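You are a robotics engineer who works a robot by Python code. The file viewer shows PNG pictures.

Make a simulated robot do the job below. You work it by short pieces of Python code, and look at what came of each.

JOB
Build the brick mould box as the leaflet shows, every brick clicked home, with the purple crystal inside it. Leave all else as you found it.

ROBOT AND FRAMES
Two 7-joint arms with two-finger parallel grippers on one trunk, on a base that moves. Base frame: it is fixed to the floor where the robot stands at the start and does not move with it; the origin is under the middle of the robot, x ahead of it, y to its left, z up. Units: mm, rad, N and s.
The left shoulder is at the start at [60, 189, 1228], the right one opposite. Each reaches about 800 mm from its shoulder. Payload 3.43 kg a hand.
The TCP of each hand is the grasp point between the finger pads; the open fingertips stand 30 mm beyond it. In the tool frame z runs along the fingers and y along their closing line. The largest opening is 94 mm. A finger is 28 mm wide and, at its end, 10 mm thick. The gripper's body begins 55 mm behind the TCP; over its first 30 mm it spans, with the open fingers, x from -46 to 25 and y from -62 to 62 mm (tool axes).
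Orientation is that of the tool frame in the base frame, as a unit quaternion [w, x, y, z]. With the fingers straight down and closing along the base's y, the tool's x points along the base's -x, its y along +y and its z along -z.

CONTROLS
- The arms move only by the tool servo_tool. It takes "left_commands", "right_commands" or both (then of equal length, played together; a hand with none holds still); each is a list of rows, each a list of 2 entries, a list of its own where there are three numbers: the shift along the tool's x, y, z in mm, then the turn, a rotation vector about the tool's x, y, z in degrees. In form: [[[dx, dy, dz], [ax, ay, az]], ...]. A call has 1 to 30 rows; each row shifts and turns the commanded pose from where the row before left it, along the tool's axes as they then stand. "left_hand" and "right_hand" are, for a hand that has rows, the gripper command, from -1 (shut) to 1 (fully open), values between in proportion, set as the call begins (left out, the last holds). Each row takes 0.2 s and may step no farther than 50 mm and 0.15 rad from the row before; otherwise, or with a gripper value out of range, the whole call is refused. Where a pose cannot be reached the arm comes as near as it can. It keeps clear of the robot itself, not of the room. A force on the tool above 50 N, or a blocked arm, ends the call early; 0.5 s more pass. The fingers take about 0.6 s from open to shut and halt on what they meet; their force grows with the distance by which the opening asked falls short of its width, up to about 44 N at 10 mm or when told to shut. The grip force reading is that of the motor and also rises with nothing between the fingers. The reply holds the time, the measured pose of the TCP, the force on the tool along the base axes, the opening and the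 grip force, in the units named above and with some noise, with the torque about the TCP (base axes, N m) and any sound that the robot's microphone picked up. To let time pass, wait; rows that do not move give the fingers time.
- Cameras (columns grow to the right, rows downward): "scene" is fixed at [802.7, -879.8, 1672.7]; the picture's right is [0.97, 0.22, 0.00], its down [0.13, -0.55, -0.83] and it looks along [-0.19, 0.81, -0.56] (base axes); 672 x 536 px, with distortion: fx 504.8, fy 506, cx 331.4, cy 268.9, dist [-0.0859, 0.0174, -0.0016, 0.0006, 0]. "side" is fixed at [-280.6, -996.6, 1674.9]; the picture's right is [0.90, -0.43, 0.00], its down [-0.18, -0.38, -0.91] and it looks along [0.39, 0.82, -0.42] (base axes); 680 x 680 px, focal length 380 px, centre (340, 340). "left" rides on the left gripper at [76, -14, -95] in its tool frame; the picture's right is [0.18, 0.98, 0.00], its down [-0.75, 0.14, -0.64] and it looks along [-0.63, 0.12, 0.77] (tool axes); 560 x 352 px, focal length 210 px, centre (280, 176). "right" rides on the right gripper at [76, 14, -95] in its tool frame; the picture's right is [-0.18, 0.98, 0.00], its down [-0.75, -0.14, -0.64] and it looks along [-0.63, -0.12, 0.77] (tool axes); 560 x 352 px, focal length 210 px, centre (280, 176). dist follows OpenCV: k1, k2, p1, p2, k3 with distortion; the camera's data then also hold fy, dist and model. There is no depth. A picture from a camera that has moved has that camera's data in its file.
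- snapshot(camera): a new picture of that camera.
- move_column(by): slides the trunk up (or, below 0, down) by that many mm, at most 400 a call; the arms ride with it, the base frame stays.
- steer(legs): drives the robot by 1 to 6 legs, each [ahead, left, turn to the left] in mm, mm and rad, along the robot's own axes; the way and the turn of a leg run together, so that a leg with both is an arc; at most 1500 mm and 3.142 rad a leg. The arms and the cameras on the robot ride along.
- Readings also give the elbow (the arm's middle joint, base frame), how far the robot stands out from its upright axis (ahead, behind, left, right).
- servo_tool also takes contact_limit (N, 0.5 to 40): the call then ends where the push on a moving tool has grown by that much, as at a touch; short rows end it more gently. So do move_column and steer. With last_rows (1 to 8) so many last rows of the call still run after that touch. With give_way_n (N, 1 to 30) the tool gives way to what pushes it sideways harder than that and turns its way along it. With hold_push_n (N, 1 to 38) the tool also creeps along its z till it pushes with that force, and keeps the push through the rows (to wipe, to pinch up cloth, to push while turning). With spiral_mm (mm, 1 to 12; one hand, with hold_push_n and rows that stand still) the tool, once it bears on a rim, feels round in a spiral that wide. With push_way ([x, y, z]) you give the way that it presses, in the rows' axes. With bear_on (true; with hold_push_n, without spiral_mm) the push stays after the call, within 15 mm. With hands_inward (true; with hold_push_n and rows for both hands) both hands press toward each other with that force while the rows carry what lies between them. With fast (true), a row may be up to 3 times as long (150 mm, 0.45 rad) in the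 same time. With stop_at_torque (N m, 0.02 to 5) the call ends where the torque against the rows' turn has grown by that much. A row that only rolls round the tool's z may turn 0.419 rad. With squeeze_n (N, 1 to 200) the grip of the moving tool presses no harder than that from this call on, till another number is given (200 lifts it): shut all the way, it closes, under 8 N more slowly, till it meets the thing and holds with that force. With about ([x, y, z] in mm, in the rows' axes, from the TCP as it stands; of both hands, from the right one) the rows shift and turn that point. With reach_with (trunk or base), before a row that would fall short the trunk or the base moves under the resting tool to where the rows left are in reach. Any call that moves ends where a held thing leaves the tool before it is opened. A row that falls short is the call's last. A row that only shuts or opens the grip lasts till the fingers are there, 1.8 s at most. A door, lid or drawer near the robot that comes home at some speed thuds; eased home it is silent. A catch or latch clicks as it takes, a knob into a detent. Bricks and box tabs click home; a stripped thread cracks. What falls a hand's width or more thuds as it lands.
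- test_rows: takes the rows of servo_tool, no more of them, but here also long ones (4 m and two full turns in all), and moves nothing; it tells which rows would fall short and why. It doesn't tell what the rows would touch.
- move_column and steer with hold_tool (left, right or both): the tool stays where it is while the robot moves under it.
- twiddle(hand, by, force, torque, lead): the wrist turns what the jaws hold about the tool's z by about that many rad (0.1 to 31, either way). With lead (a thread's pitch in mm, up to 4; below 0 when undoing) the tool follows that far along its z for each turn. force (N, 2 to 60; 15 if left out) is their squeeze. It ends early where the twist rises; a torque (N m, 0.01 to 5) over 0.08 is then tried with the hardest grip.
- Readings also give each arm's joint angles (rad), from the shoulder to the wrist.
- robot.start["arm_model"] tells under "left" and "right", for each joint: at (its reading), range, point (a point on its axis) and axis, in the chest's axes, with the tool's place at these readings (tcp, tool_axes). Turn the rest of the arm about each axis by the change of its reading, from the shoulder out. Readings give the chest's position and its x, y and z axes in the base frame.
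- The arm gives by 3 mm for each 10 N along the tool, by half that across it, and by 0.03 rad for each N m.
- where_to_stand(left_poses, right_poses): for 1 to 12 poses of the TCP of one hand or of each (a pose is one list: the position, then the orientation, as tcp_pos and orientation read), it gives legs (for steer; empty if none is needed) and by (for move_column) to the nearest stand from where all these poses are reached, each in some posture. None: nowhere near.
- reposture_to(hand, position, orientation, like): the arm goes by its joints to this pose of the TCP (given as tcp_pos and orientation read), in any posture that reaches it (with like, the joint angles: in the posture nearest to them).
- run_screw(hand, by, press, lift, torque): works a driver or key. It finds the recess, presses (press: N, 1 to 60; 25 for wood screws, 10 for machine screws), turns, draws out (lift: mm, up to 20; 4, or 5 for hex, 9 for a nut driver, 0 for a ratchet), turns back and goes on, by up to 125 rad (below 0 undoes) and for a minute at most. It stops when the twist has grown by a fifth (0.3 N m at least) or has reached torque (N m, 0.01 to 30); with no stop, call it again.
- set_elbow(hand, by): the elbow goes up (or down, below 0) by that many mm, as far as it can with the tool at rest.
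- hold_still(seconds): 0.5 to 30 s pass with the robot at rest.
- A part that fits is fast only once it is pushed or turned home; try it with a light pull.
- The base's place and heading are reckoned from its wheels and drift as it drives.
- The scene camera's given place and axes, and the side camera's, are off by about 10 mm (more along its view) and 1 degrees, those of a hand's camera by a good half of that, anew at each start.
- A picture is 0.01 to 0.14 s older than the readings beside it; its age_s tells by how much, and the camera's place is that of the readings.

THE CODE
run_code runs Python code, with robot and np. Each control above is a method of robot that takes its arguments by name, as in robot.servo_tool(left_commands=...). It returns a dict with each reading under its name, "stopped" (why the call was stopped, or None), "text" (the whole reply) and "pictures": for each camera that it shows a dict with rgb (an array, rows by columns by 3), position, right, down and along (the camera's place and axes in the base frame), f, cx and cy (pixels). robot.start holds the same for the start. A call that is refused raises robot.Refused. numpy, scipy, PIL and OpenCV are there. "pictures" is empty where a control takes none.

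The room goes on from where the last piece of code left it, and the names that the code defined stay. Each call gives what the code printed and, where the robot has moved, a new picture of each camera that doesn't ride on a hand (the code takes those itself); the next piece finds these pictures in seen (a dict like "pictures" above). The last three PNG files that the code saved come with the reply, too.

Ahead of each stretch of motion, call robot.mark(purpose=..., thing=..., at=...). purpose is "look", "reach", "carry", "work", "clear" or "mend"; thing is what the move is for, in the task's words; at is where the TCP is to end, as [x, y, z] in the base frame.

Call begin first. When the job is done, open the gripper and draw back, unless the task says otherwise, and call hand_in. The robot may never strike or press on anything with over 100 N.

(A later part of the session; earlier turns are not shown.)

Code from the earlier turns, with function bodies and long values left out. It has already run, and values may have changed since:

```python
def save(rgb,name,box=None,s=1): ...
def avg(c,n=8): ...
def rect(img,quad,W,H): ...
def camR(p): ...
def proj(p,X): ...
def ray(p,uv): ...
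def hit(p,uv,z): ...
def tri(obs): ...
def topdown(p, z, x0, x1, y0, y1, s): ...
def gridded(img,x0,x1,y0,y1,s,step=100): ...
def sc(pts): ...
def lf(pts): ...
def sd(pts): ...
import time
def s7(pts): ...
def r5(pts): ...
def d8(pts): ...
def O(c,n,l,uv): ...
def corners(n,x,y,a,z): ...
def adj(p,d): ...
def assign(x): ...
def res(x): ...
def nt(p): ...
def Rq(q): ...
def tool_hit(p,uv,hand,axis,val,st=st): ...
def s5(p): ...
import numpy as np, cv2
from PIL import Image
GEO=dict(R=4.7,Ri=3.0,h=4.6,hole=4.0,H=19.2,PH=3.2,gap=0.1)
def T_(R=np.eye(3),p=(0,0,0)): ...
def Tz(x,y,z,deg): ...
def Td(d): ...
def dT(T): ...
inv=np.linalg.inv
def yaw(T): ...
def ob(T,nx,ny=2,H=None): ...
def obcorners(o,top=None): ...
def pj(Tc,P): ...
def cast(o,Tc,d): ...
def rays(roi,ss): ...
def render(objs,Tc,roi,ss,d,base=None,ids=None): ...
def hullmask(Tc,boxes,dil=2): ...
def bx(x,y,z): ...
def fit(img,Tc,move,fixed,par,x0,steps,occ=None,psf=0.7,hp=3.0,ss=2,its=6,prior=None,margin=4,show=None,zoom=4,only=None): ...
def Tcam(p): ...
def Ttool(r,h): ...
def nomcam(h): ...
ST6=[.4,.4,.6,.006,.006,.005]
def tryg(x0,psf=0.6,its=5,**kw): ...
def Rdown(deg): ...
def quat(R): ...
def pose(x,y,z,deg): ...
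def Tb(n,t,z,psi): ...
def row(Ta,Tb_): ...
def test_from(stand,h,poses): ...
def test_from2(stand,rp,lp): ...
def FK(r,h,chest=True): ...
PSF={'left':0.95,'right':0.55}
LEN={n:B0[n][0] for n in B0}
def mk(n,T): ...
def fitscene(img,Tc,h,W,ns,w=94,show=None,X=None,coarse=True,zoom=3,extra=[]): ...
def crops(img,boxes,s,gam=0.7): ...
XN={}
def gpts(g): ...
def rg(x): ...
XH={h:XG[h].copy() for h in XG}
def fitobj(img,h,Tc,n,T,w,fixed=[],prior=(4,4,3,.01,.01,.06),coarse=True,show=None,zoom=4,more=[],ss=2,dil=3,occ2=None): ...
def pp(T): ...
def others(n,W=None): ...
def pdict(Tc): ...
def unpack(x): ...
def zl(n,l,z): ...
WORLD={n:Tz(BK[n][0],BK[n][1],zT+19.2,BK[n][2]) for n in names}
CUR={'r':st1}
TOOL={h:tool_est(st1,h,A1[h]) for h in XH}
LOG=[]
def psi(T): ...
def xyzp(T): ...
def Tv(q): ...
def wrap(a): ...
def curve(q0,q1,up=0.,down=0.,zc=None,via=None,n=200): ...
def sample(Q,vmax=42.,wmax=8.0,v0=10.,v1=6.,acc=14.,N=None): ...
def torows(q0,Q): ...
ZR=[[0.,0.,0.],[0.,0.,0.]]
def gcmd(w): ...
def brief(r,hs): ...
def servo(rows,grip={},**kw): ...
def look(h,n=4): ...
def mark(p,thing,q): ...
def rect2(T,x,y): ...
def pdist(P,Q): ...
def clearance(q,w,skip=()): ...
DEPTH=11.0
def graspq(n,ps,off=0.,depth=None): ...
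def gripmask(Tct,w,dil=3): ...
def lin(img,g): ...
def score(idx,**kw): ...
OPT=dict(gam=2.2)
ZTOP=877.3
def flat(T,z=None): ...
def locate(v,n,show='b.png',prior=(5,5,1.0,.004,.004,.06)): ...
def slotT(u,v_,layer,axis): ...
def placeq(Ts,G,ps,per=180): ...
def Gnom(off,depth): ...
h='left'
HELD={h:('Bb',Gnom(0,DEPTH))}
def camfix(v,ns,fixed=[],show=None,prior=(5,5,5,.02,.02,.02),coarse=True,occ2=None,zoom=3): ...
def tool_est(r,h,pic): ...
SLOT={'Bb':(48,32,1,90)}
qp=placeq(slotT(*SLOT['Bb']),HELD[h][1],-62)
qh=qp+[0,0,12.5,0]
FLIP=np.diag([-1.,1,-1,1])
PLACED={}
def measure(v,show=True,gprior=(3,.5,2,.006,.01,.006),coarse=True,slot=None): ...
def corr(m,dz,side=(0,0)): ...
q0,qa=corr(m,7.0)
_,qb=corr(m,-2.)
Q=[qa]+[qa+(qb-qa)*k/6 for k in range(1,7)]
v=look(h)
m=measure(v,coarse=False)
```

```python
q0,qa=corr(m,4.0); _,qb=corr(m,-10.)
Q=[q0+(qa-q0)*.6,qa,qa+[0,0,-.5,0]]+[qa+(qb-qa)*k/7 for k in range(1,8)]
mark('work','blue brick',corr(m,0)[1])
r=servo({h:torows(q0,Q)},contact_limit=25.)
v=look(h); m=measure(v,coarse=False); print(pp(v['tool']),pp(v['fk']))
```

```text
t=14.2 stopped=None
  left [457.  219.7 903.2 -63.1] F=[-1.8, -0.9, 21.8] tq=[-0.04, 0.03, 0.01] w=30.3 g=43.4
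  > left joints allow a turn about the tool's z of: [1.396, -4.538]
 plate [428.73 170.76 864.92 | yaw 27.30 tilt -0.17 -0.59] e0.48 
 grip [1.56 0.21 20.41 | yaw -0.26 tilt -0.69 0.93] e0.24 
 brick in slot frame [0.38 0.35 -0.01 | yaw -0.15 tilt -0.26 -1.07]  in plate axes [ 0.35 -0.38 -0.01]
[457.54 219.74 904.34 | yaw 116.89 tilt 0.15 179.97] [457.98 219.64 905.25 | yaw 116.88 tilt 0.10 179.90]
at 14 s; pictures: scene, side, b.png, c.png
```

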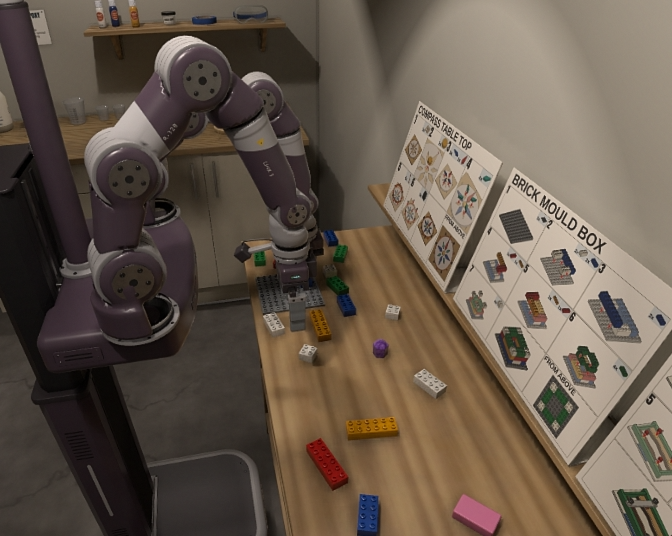

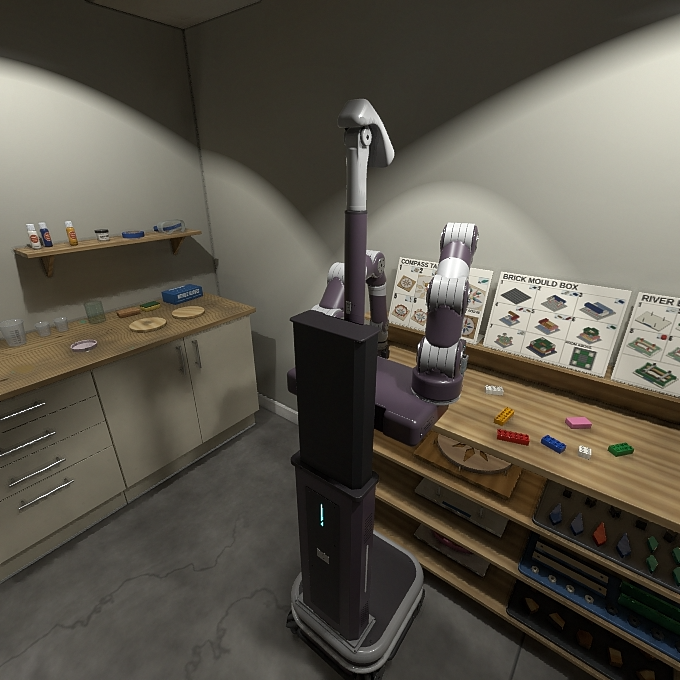

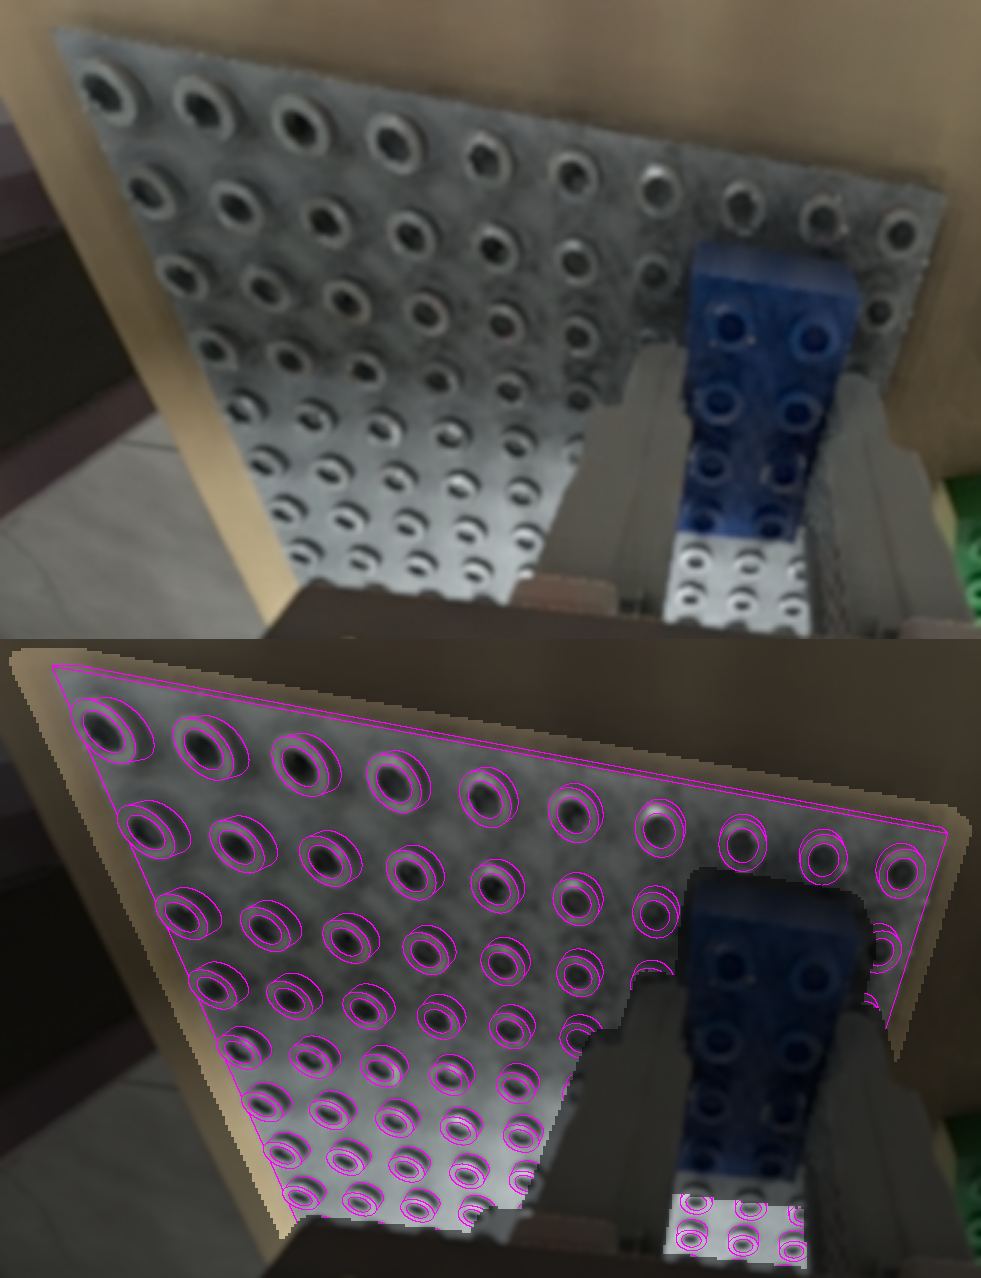

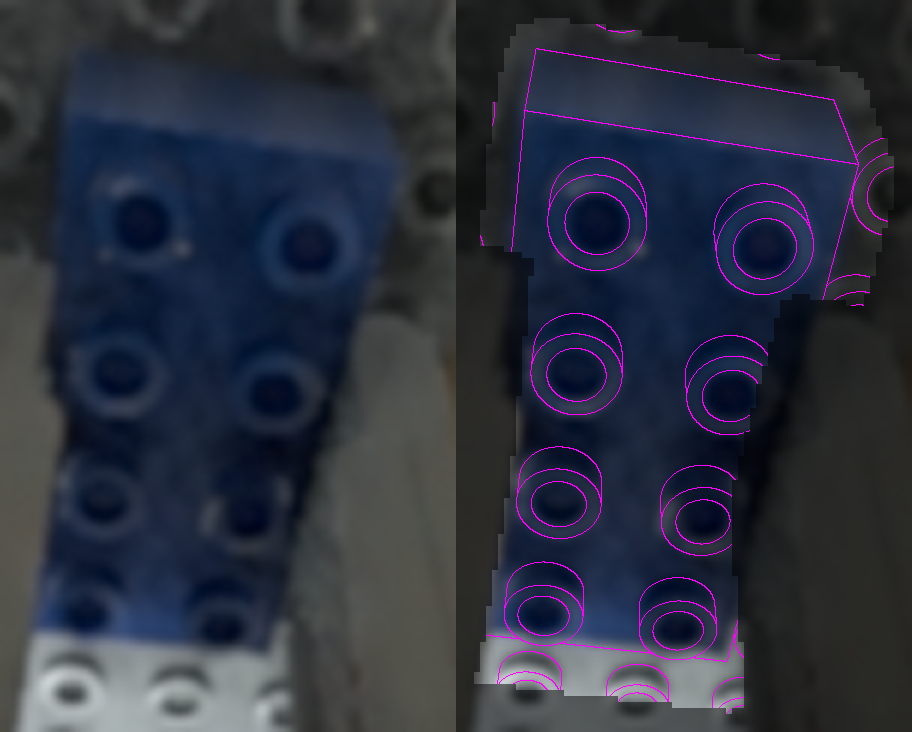

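```python
print(r['text']); print([k for k in r]); print(LOG[-2][2]['text'])
```

```text
clock: 14.2
left_tcp_pos: [457.0, 219.7, 903.2]
left_orientation: [0.001, 0.523, 0.852, -0.001]
left_wrist_force: [-1.8, -0.9, 21.8]
left_ft_torque: [-0.04, 0.03, 0.01]
left_width: 30.3
left_grip_force: 43.4
left_joint angles: [0.059, 0.717, 0.525, 1.689, 0.012, 0.211, -1.649]
left_elbow: [380.0, 175.3, 1364.5]
right_tcp_pos: [530.8, -106.9, 1056.9]
right_orientation: [-0.001, -0.236, 0.972, 0.0]
right_wrist_force: [-0.5, -0.2, 0.3]
right_ft_torque: [-0.02, 0.0, -0.04]
right_width: 93.9
right_grip_force: 0.1
right_joint angles: [-0.269, 0.171, 0.417, 2.157, 0.0, 0.398, 0.269]
right_elbow: [431.4, -196.2, 1497.2]
left joints allow a turn about the tool's z of: [1.396, -4.538]
trunk travel left (down, up): [-800.0, 190.0]
robot x, y, heading: [187.8, -153.5, 0.479]
stands out: [463.0, 247.0, 313.0, 270.0]
chest position: [185.4, -156.7, 1228.1]
chest axes: [[0.8885, 0.4588, 0.0007], [-0.4588, 0.8885, 0.0005], [-0.0004, -0.0007, 1.0]]
['stopped', 'text', 'clock', 'left_tcp_pos', 'left_orientation', 'left_wrist_force', 'left_ft_torque', 'left_width', 'left_grip_force', 'left_joint angles', 'left_elbow', 'right_tcp_pos', 'right_orientation', 'right_wrist_force', 'right_ft_torque', 'right_width', 'right_grip_force', 'right_joint angles', 'right_elbow', "left joints allow a turn about the tool's z of", 'trunk travel left (down, up)', 'robot x, y, heading', 'stands out', 'chest position', 'chest axes', 'pictures']
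clock: 11.9
left_tcp_pos: [456.2, 219.9, 908.1]
left_orientation: [0.0, 0.524, 0.852, -0.004]
left_wrist_force: [-1.1, -0.7, 1.3]
left_ft_torque: [0.01, 0.0, 0.01]
left_width: 30.3
left_grip_force: 43.4
left_joint angles: [0.063, 0.696, 0.525, 1.71, 0.009, 0.215, -1.651]
left_elbow: [376.5, 172.4, 1371.6]
right_tcp_pos: [531.9, -105.0, 1056.4]
right_orientation: [-0.001, -0.236, 0.972, 0.0]
right_wrist_force: [0.6, -0.6, 0.5]
right_ft_torque: [0.0, 0.01, 0.01]
right_width: 93.9
right_grip_force: 0.0
right_joint angles: [-0.271, 0.168, 0.415, 2.159, 0.0, 0.4, 0.271]
right_elbow: [430.7, -198.5, 1499.7]
left joints allow a turn about the tool's z of: [1.396, -4.538]
trunk travel left (down, up): [-800.0, 190.0]
robot x, y, heading: [187.9, -153.5, 0.479]
stands out: [462.0, 247.0, 315.0, 269.0]
chest position: [187.7, -154.1, 1227.3]
chest axes: [[0.8886, 0.4588, -0.0016], [-0.4588, 0.8886, -0.0003], [0.0012, 0.001, 1.0]]
stopped in row 5 (left hand): the force on the tool changed by as much as was asked; the commanded pose now lies on the row's line, as far along as the tool got
at 14 s; pictures: none, as the robot has not moved
```

```python
r=servo({h:[[[0,0,1.5],[0,0,0]]]*5},contact_limit=14.)
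v=look(h); m=measure(v,coarse=False,show=None); print(pp(v['tool']),pp(v['fk']))
```

```text
t=15.6 stopped=stopped in row 5 (left hand): the force on the tool changed by as much as was asked; the commanded pose now lies on the row's line, as far along as the tool got
  left [457.5 220.7 903.3 -63.1] F=[0.8, 0.8, 4.5] tq=[-0.14, -0.17, -0.04] w=30.2 g=42.9
  > left joints allow a turn about the tool's z of: [1.396, -4.538]
  > heard: click
  > stopped in row 5 (left hand): the force on the tool changed by as much as was asked; the commanded pose now lies on the row's line, as far along as the tool got
 plate [429.36 172.36 865.98 | yaw 27.09 tilt -0.10 -1.37] e0.27 
 grip [1.53 0.10 20.08 | yaw 0.11 tilt -0.70 0.54] e0.21 
 brick in slot frame [0.08 0.01 -0.90 | yaw -0.24 tilt 0.55 -0.54]  in plate axes [ 0.01 -0.08 -0.9 ]
[457.90 221.63 903.67 | yaw 116.95 tilt 0.13 179.90] [458.57 221.03 903.75 | yaw 116.99 tilt 0.10 179.80]
at 16 s; pictures: scene, side
```

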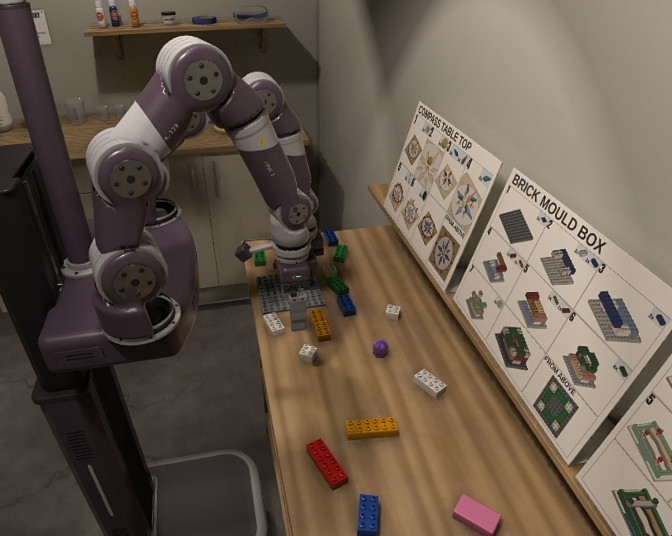

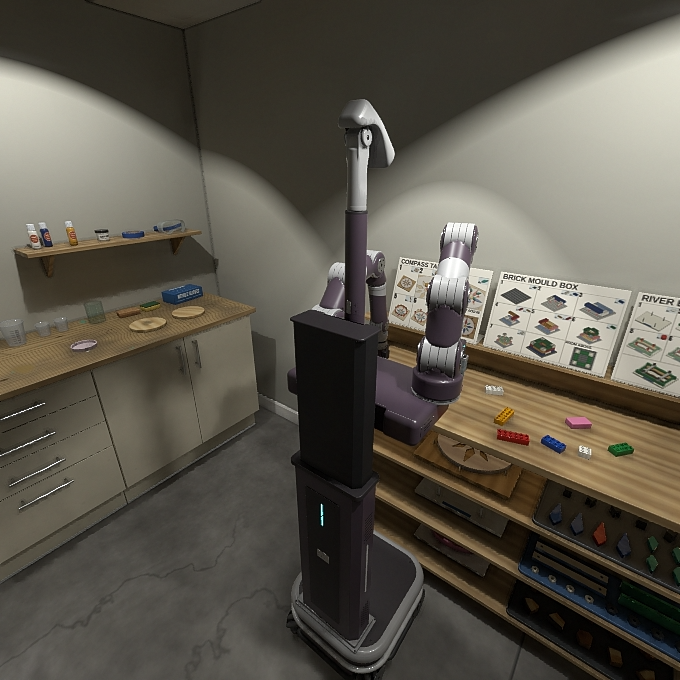

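```python
vprev=v; v=look(h); m=measure(v,coarse=False); print(pp(v['tool'])); save(np.concatenate([vprev['img'][:220],v['img'][:220]]),'a.png',None,2.5)
```

```text
plate [429.13 172.69 864.67 | yaw 27.02 tilt 0.05 -0.54] e0.44 
 grip [1.45 0.12 20.17 | yaw 0.11 tilt -0.82 0.51] e0.27 
 brick in slot frame [0.25 0.00 -0.03 | yaw -0.18 tilt -0.41 -0.36]  in plate axes [ 0.   -0.25 -0.03]
[457.90 221.63 903.67 | yaw 116.95 tilt 0.13 179.90]
at 16 s; pictures: b.png, c.png, a.png
```

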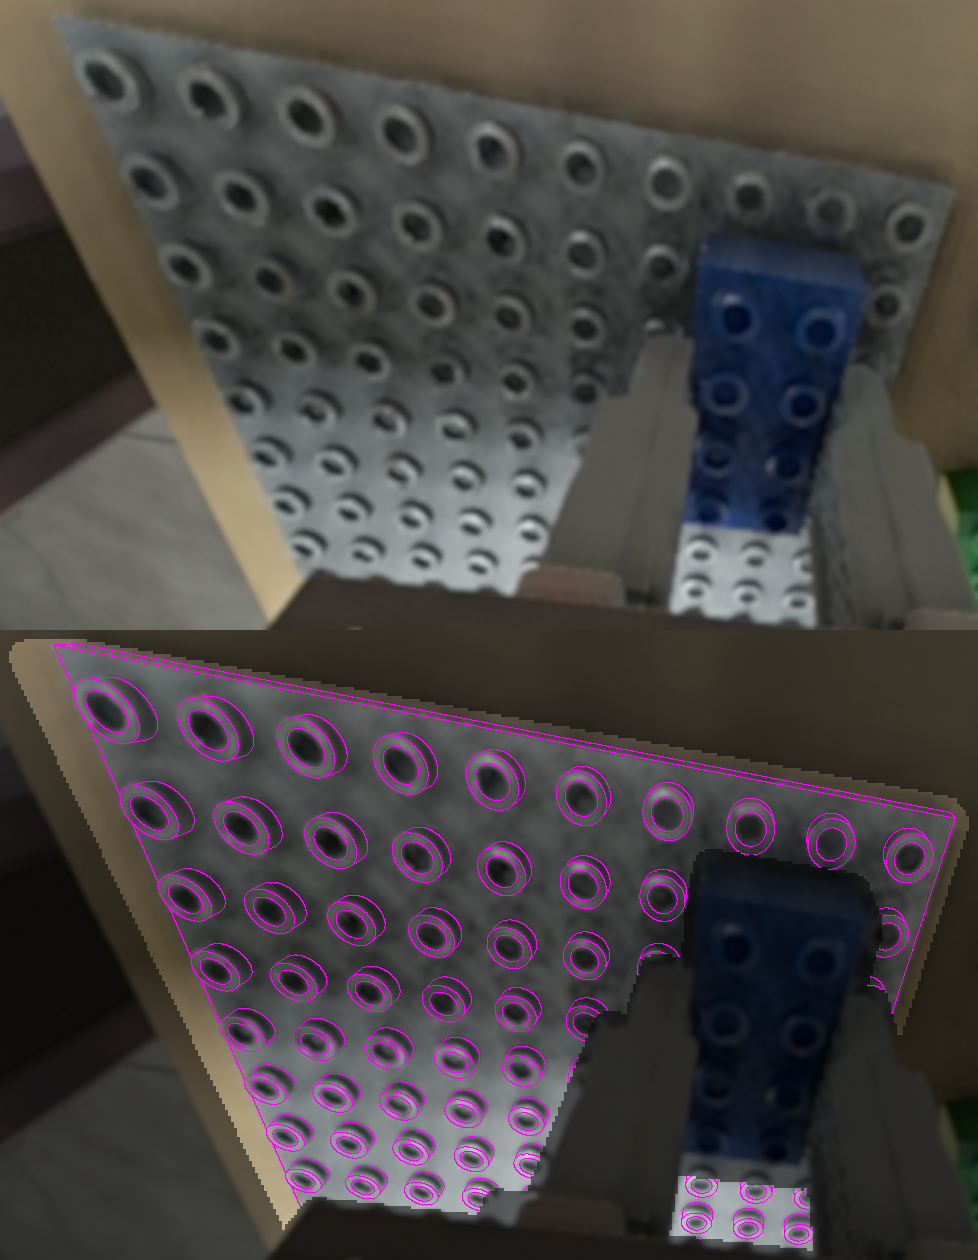

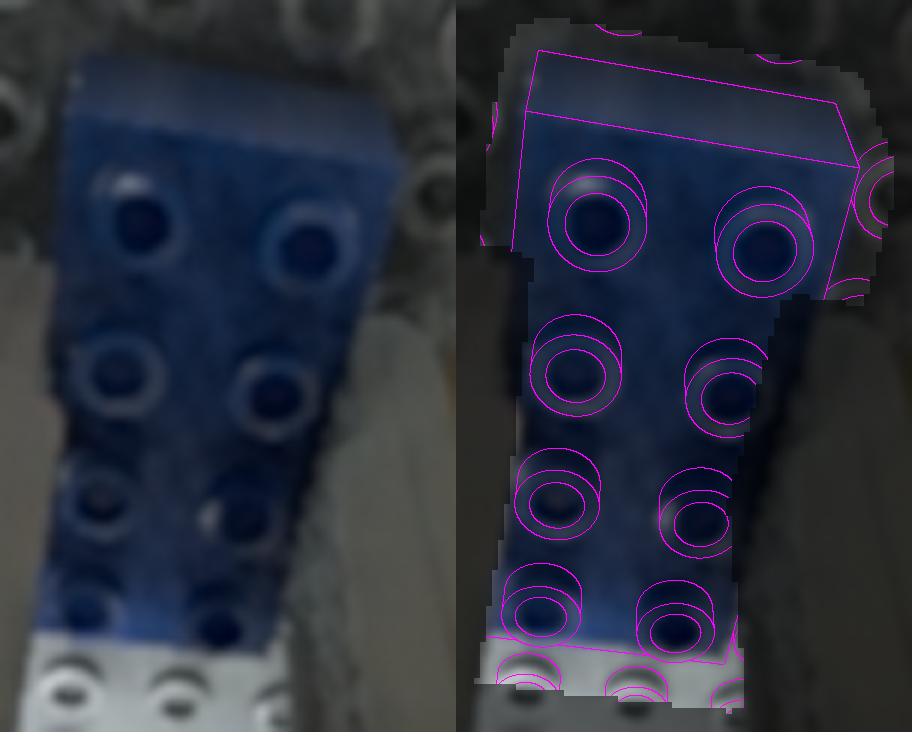

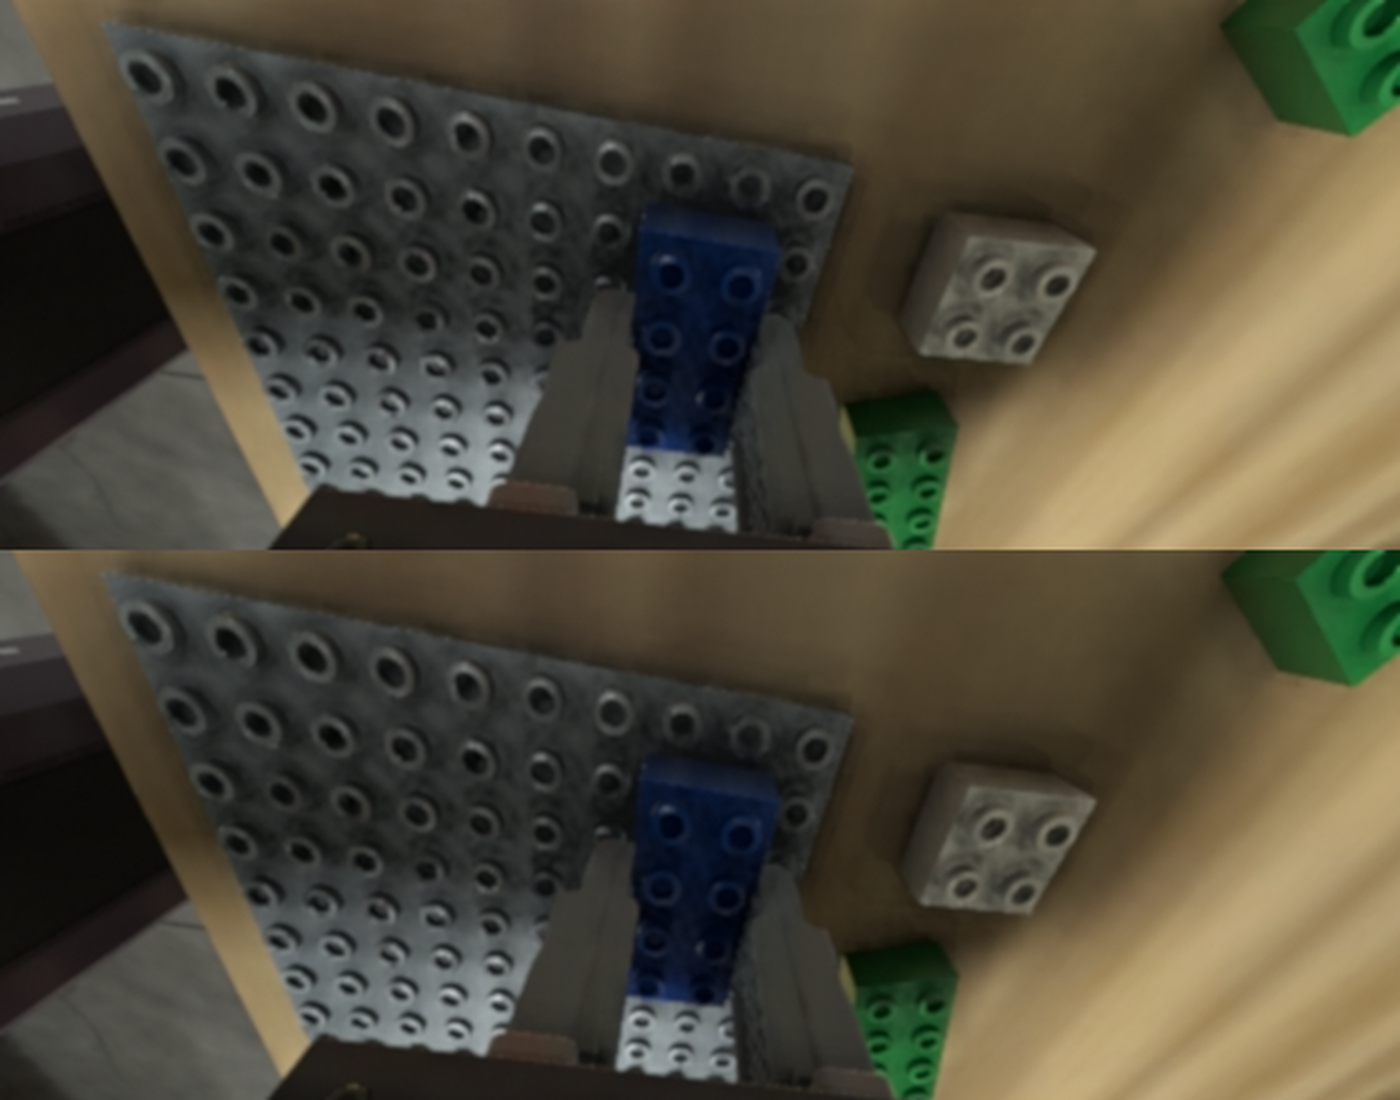

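```python
NAME={'B':'blue brick','W':'white 2x4 brick','R':'red brick','Y':'yellow brick','G':'green brick','w':'white 2x2 brick'}
def brief(r,hs):
    s='t=%.1f stopped=%s'%(r['clock'],(r['stopped'] or '')[:75])
    for h in hs: s+='\n  %s %s F=%s tq=%s w=%.1f g=%.1f'%(h,np.round(xyzp(Ttool(r,h)),1),r[h+'_wrist_force'],r[h+'_ft_torque'],r[h+'_width'],r[h+'_grip_force'])
    for l in r['text'].split('\n'):
        if not l.startswith(('clock','left_','right_','trunk travel','robot x','stands out','chest','left joints','right joints','stopped in row')): s+='\n  > '+l
    return s
def here(h):
    TOOL[h]=tool_est(CUR['r'],h,robot.snapshot(camera=h)['pictures'][h]); return xyzp(TOOL[h])
def setplate(Tp_):
    WORLD['P']=Tz(Tp_[0,3],Tp_[1,3],864.5,yaw(Tp_))
    for k in PLACED: WORLD[k]=WORLD['P']@PLACED[k]
def done(h,m):
    n=HELD.pop(h)[0]; u,v_,L,ax=SLOT[n]; PLACED[n]=Tz(u,v_,19.2*L,ax); setplate(m['P'])
def topz():
    return max(W[2,3] for W in WORLD.values())+4.4
def reachrows(h,n,ps,off=0.,up=20.,w=52,depth=None,zc=None,via=None,hov=36.):
    q=graspq(n,ps,off,depth); q0=here(h); qh=q+[0,0,hov,0]
    if zc is None: zc=max(topz()+30+22,qh[2]+10)
    Q=sample(curve(q0,qh,up,0,zc=zc,via=via),v1=4,acc=12); print(n,'grasp',q.round(1),'clear',clearance(q,w,[n]),len(Q),'rows'); return q,q0,Q
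def pathclear(Q,w,h,held=None):
    """least height of fingertips / held brick over whatever lies under them (first and last 2 rows left out)"""
    out=[]
    for q in Q:
        T=Tv(q); parts=[(rect2(T,(-14,14),(s*w/2,s*(w/2+10))),q[2]-30) for s in(-1,1)]
        if held: Tb_=T@held[1]; l=LEN[held[0]]*8; parts.append((rect2(Tb_,(-l,l),(-16,16)),Tb_[2,3]-19.2))
        mn=99
        for n,W in WORLD.items():
            l=80 if n=='P' else LEN[n]*8; b=80 if n=='P' else 16
            for P,z in parts:
                if pdist(P,rect2(W,(-l,l),(-b,b)))<2: mn=min(mn,z-W[2,3]-4.4)
        out.append(round(mn))
    return out
done('left',m)
h='left'; q,q0,Q=reachrows(h,'Bc',-60); print(pathclear(Q,52,h))
mark('reach',NAME['B'],q)
r=servo({h:[ZR]+torows(q0,Q)},{h:gcmd(52)})
v=look(h); print(xyzp(v['tool']),Q[-1]); locate(v,'Bc'); save(v['img'],'a.png',None,2)
```

```text
Bc grasp [590.4 142.3 896.3 -59.1] clear [('P', np.float64(13.0))] 8 rows
[14, 31, 18, 27, 27, 25, 99, 99]
t=19.2 stopped=
  left [587.4 141.  930.9 -59.1] F=[-0.2, 0.3, 0.9] tq=[0.04, 0.02, 0.01] w=52.2 g=0.0
[587.24  140.868 930.71  -59.086] [590.39  142.278 932.3   -59.101]
Bc [590.39 142.28 877.30 | yaw -59.10 tilt 0.00 0.00] -> [588.57 142.89 879.54 | yaw -59.99 tilt -0.10 -0.05] e0.20
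at 19 s; pictures: scene, side, b.png, a.png
```

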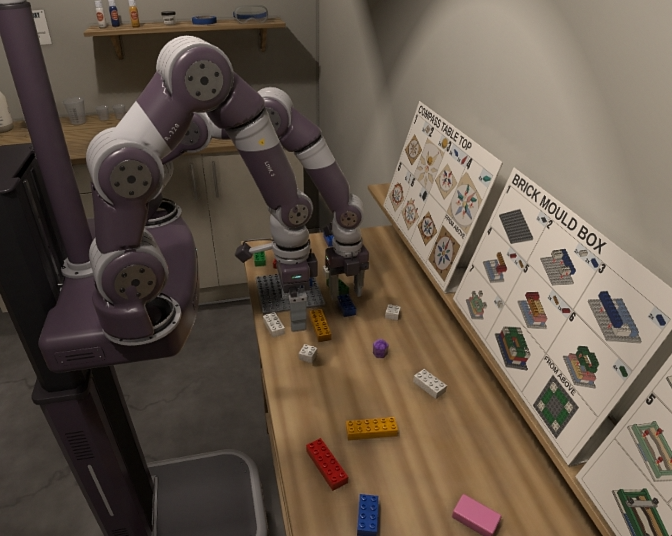

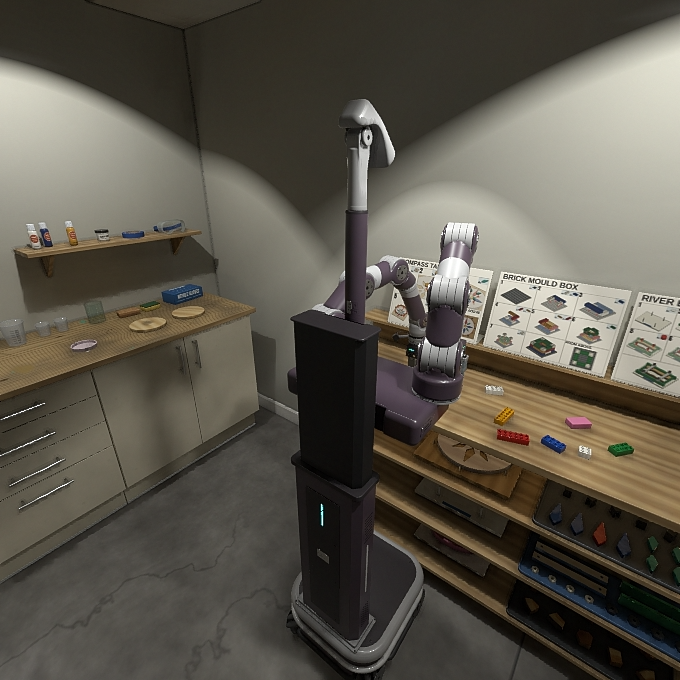

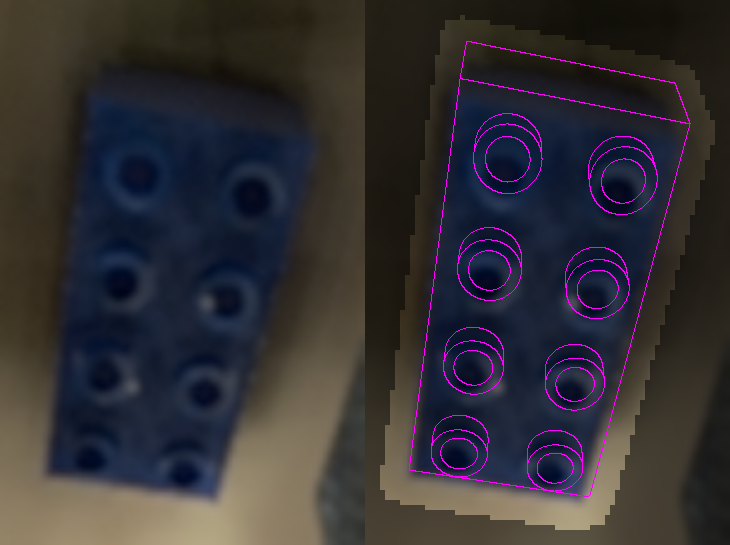

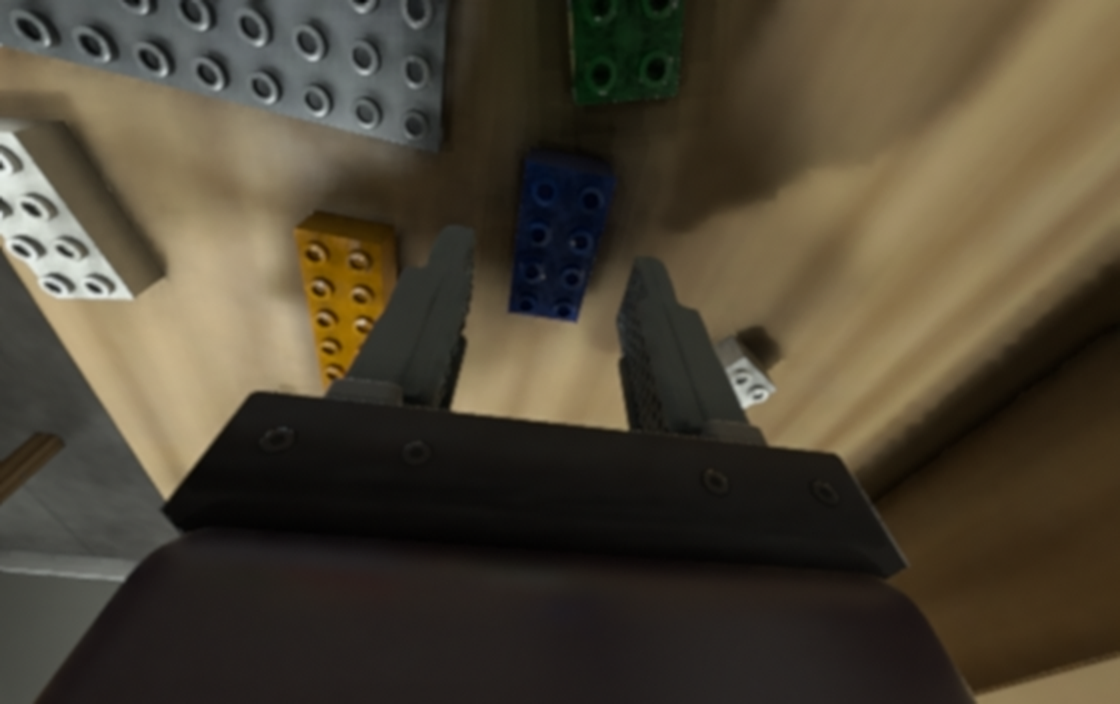

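```python
def fitobj(img,h,Tc,n,T,w,fixed=[],prior=(4,4,3,.01,.01,.06),coarse=True,show=None,zoom=4,more=[],ss=2,dil=3,occ2=None):
    occ=gripmask(XH[h],w,dil)
    if occ2 is not None: occ=occ|occ2
    P=lambda T:(lambda x:[mk(n,T@Td(x))]+[mk(m,T@Td(x)@Tr) for m,Tr in more])
    g0=OPT['gam']; prior=np.array(prior,float); starts=[np.zeros(6)]
    try:
        OPT['gam']=1.0; I=np.float32(img); lg=np.clip(90*np.log((I+8)/20),0,255).astype(np.float32)
        if coarse:
            ch=np.clip(128+200*np.log((I+6)/(I+6).mean(-1,keepdims=True)),0,255).astype(np.float32)
            for im in (ch,lg):
                f=fit(cv2.GaussianBlur(im,(0,0),2.2),Tc,None,fixed,P(T),np.zeros(6),ST6,occ=occ,psf=2.4,hp=8,ss=1,its=10,margin=9,prior=prior*[1,1,.3,.3,.3,1])
                if f is not None and all(np.abs(f['x']-s)[:2].max()>0.6 for s in starts): starts.append(f['x'])
        best=None
        for s in starts:
            f=fit(lg,Tc,None,fixed,P(T),s,ST6,occ=occ,psf=PSF[h],its=12,prior=prior,ss=2)
            if f is not None and (best is None or f['expl']>best['expl']): best=f
    finally: OPT['gam']=g0
    if best is None: return None
    x=best['x'].copy(); T1=T@Td(x*[1,1,1,0,0,1])
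    f=fit(img,Tc,None,fixed,P(T1),np.zeros(6),ST6,occ=occ,psf=PSF[h],its=8,show=show,zoom=zoom,prior=prior,ss=ss)
    f['T']=T1@Td(f['x']); f['Tlog']=T@Td(x); f['elog']=best['expl']; return f
def locate(v,n,show='b.png',prior=(5,5,1.0,.004,.004,.06)):
    f=fitobj(v['img'],v['h'],v['Tc'],n,flat(WORLD[n],ZTOP),v['w'],fixed=others(n),prior=prior,show=show,zoom=5)
    print(n,pp(WORLD[n]),'->',pp(f['T']),'e%.2f'%f['expl'],'\n   log',pp(f['Tlog']),'e%.2f'%f['elog']); WORLD[n]=flat(f['T']); return f
WORLD['Bc']=Tz(590.39,142.28,877.3,-59.1)
t0=time.time(); f=locate(v,'Bc'); print(time.time()-t0)
f=fitobj(v['img'],h,v['Tc'],'P',WORLD['P'],v['w']); print(pp(f['T']),pp(f['Tlog']),f['elog'],pp(WORLD['P']))
```

```text
Bc [590.39 142.28 877.30 | yaw -59.10 tilt 0.00 0.00] -> [589.68 140.64 878.49 | yaw -60.19 tilt 0.21 0.04] e0.29 
   log [589.75 140.59 877.92 | yaw -60.07 tilt 0.53 0.00] e0.49
2.5151426792144775
[428.88 172.57 863.23 | yaw 27.10 tilt -0.21 -0.67] [429.11 173.00 863.53 | yaw 27.07 tilt -0.39 -0.71] 0.8102931877807016 [429.13 172.69 864.50 | yaw 27.02 tilt 0.00 0.00]
at 19 s; pictures: b.png
```

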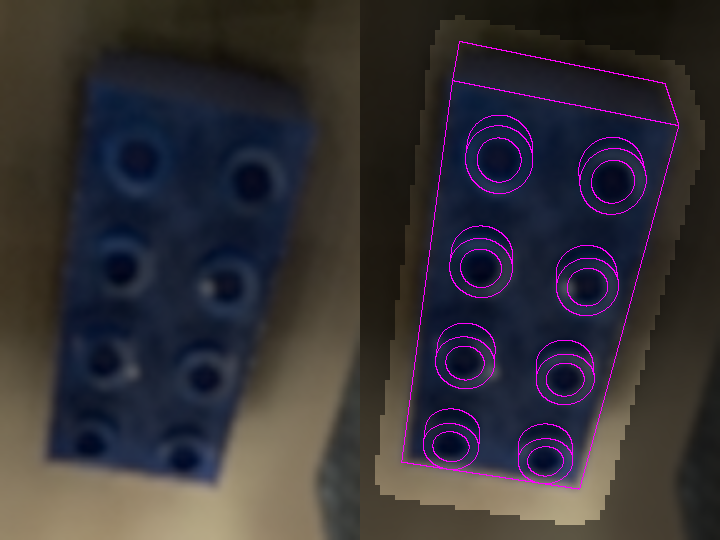

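```python
def downrows(h,n,ps,off=0.,depth=None,z=None):
    WORLD[n][2,3]=0.5*(WORLD[n][2,3]+ZTOP) if z is None else z
    q=graspq(n,ps,off,depth); q0=xyzp(TOOL[h]); return q,torows(q0,sample(curve(q0,q,0,20),vmax=16,v0=8,v1=3,acc=6))
def carryrows(h,n,off,slot,ps,side=(0,0),hov=12.5,depth=None,zc=None,via=None,up=22,down=None,w=30.3,vmax=38):
    HELD[h]=(n,Gnom(off,DEPTH if depth is None else depth)); SLOT[n]=slot; WORLD.pop(n,None)
    qp=placeq(slotT(*slot),HELD[h][1],ps,90 if LEN[n]==2 else 180); q0=here(h)
    qh=qp+np.r_[WORLD['P'][:2,:2]@side,hov,0]
    if down is None: down=24 if any(side) else 8
    if zc is None: zc=max(topz()+38+22,qh[2]+down+8)
    Q=sample(curve(q0,qh,up,down,zc=zc,via=via),vmax=vmax,v1=3,acc=10)
    print(n,'place',qp.round(1),len(Q),'rows; path clear',pathclear(Q,w,h,HELD[h])); return qp,q0,Q
def pick_carry(h,n,ps0,off,slot,ps,side=(0,0),**kw):
    q,rows=downrows(h,n,ps0,off); mark('reach',NAME[n[0]],q); r=servo({h:rows}); print('  aimed',q.round(1),'got',here(h).round(1))
    if r['stopped']: return None
    qp,q0,Q=carryrows(h,n,off,slot,ps,side,**kw); mark('carry',NAME[n[0]],qp)
    r=servo({h:[ZR]+torows(q0,Q)},{h:-1})
    v=look(h); print('  aimed',Q[-1].round(1),'got',xyzp(v['tool']).round(1)); save(v['img'],'a.png',None,2)
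    return v
v=pick_carry('left','Bc',-60,0.,(48,-32,1,90),-62,(0,-4))
m=measure(v)
```

```text
t=20.5 stopped=
  left [590.2 140.3 895.1 -60.1] F=[0.1, 0.0, 0.6] tq=[-0.01, 0.02, 0.0] w=52.2 g=0.0
  aimed [589.7 140.6 896.9 -60.2] got [589.9 139.9 895.8 -60.1]
Bc place [486.4 166.  902.7 -63. ] 8 rows; path clear [99, 99, 99, 37, 36, 23, 11, 8]
t=22.9 stopped=
  left [490.3 161.7 916.6 -63.2] F=[-0.8, -1.5, 0.0] tq=[-0.01, -0.01, -0.06] w=30.3 g=44.3
  aimed [488.2 162.4 915.2 -63. ] got [489.7 162.6 916.8 -63.2]
 plate [428.26 171.50 864.50 | yaw 26.87 tilt -0.14 -0.73] e0.27 
 grip [-0.17 0.10 19.27 | yaw 0.43 tilt -0.40 0.01] e0.36 
 brick in slot frame [4.33 2.84 13.27 | yaw -0.46 tilt 0.26 -0.38]  in plate axes [ 2.84 -4.33 13.27]
at 23 s; pictures: scene, side, a.png, b.png, c.png
```

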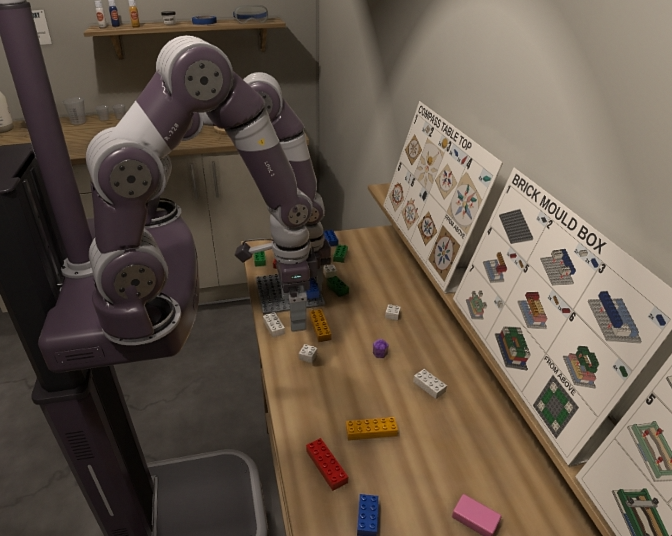

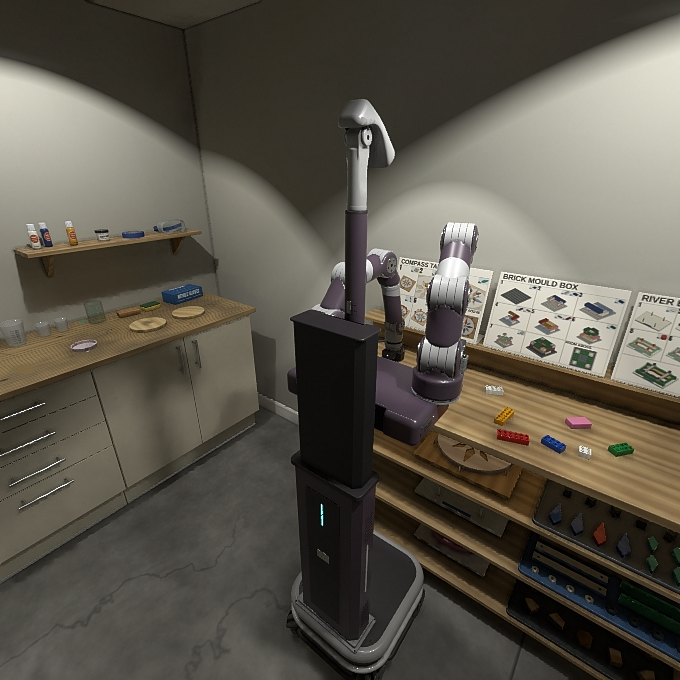

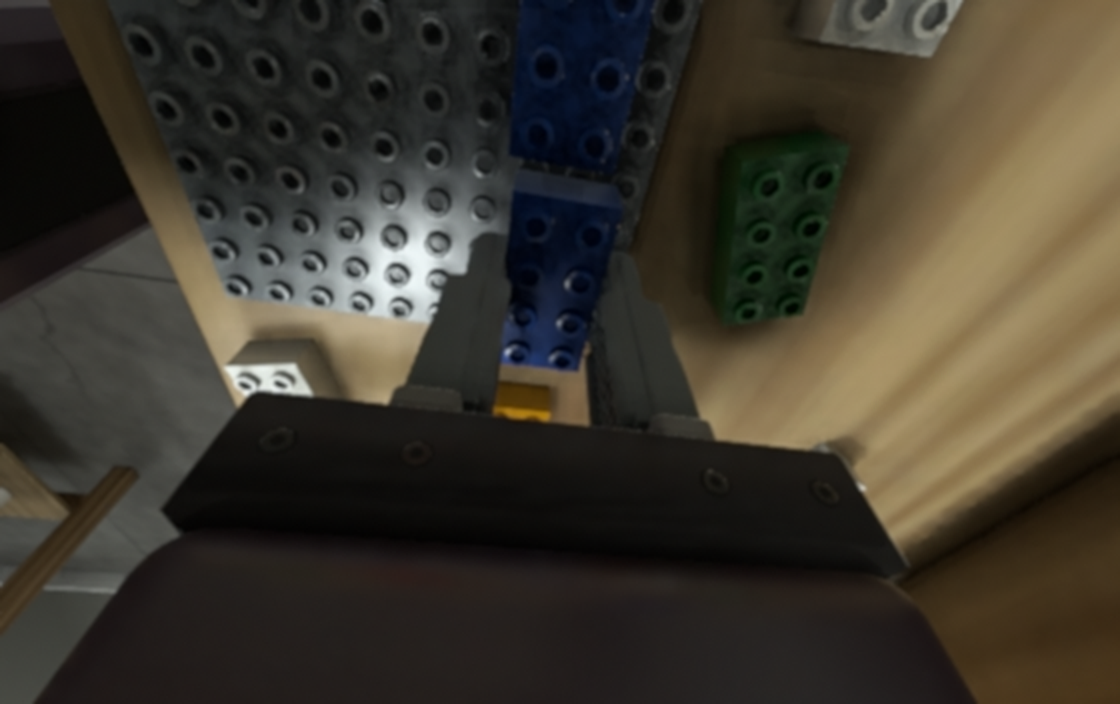

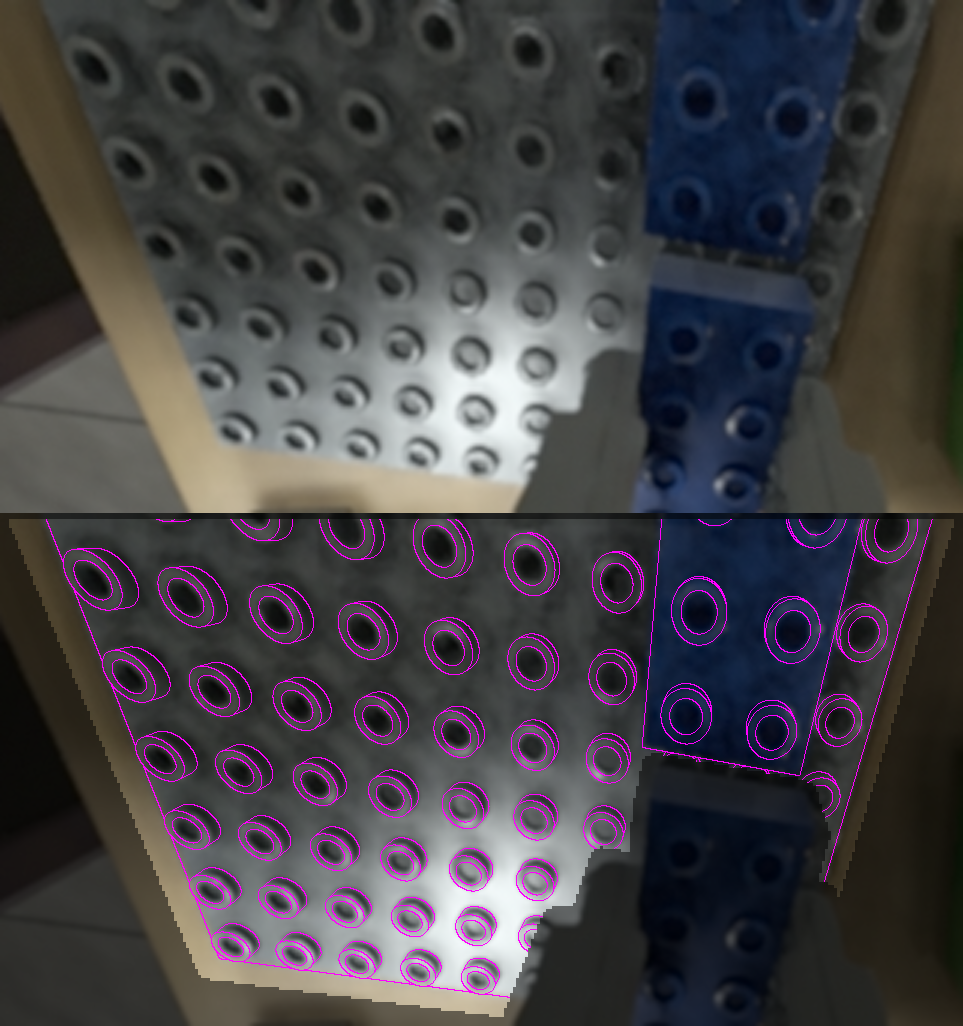

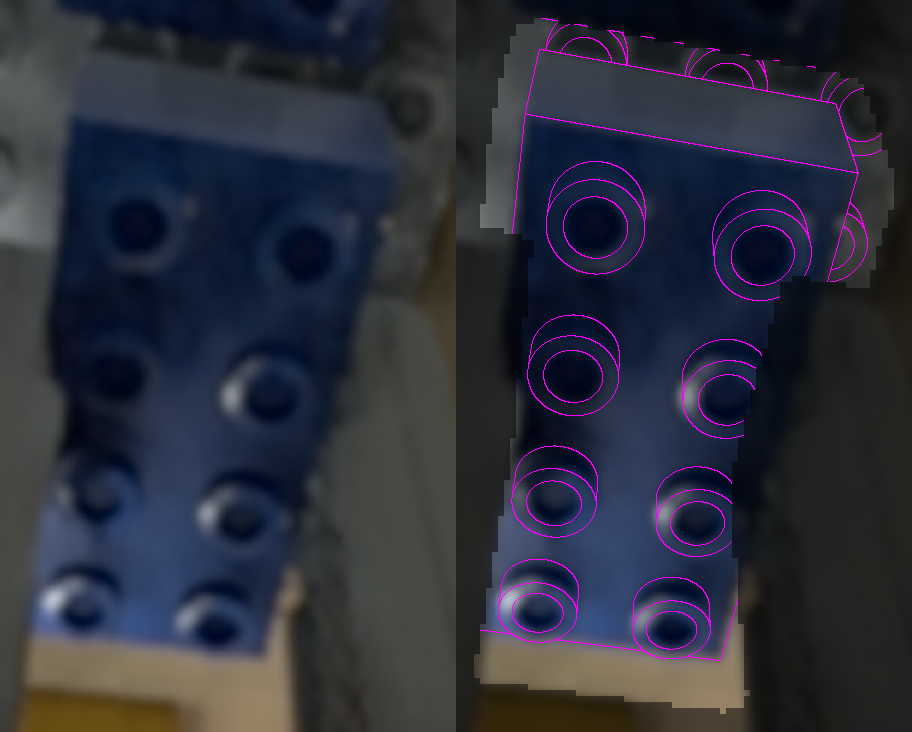

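```python
TRK=[]
def off(m): return m['P'][:3,:3].T@((m['B']@[0,0,-15,1])[:3]-(m['Ts']@[0,0,-15,1])[:3])
def touch(h,m,side=(0,0),lim=3.):
    HELD[h]=(HELD[h][0],m['G']); setplate(m['P']); o0=off(m)
    q0,qa=corr(m,7.0,side); _,qb=corr(m,-2.5,side)
    d=np.linalg.norm((qa-q0)[:2]); Q=([q0+(qa-q0)*.55] if d>2.5 else [])+[qa]+[qa+(qb-qa)*k/5 for k in range(1,6)]
    r=servo({h:torows(q0,Q)},contact_limit=lim)
    v=look(h); m2=measure(v); TRK.append((h,o0,off(m2),side)); return v,m2
def press(h,m,lim=36.,deep=19.):
    HELD[h]=(HELD[h][0],m['G']); setplate(m['P']); o=off(m); z=max(o[2],0)
    if z>2.0:
        q0,qa=corr(m,z); Q=[q0+(qa-q0)*.6,qa,qa+[0,0,-.7,0]]
    else:
        q0=xyzp(m['tool']); qa=q0.copy(); Q=[]
    n=int(np.ceil((z+deep)/2.6)); Q+=[qa+[0,0,-(z+deep)*k/n,0] for k in range(1,n+1)]
    mark('work',NAME[HELD[h][0][0]],corr(m,0)[1])
    r=servo({h:torows(q0,Q)},contact_limit=lim); clicked='click' in r['text']
    v=look(h); m2=measure(v); print('CLICK' if clicked else 'no click'); return v,m2,clicked
v,m=touch('left',m,(0,-0.2))
```

```text
t=24.7 stopped=stopped in row 7 (left hand): the force on the tool changed by as much as w
  left [487.1 166.9 905.4 -63.2] F=[0.8, 0.3, -0.3] tq=[0.04, -0.02, -0.02] w=30.3 g=44.1
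 plate [429.75 173.50 864.15 | yaw 26.73 tilt -0.20 -0.61] e0.28 
 grip [0.18 0.05 18.89 | yaw 0.29 tilt -0.39 0.21] e0.37 
 brick in slot frame [-0.12 0.03 2.72 | yaw -0.12 tilt 0.19 -0.64]  in plate axes [0.03 0.12 2.72]
at 25 s; pictures: scene, side, b.png, c.png
```

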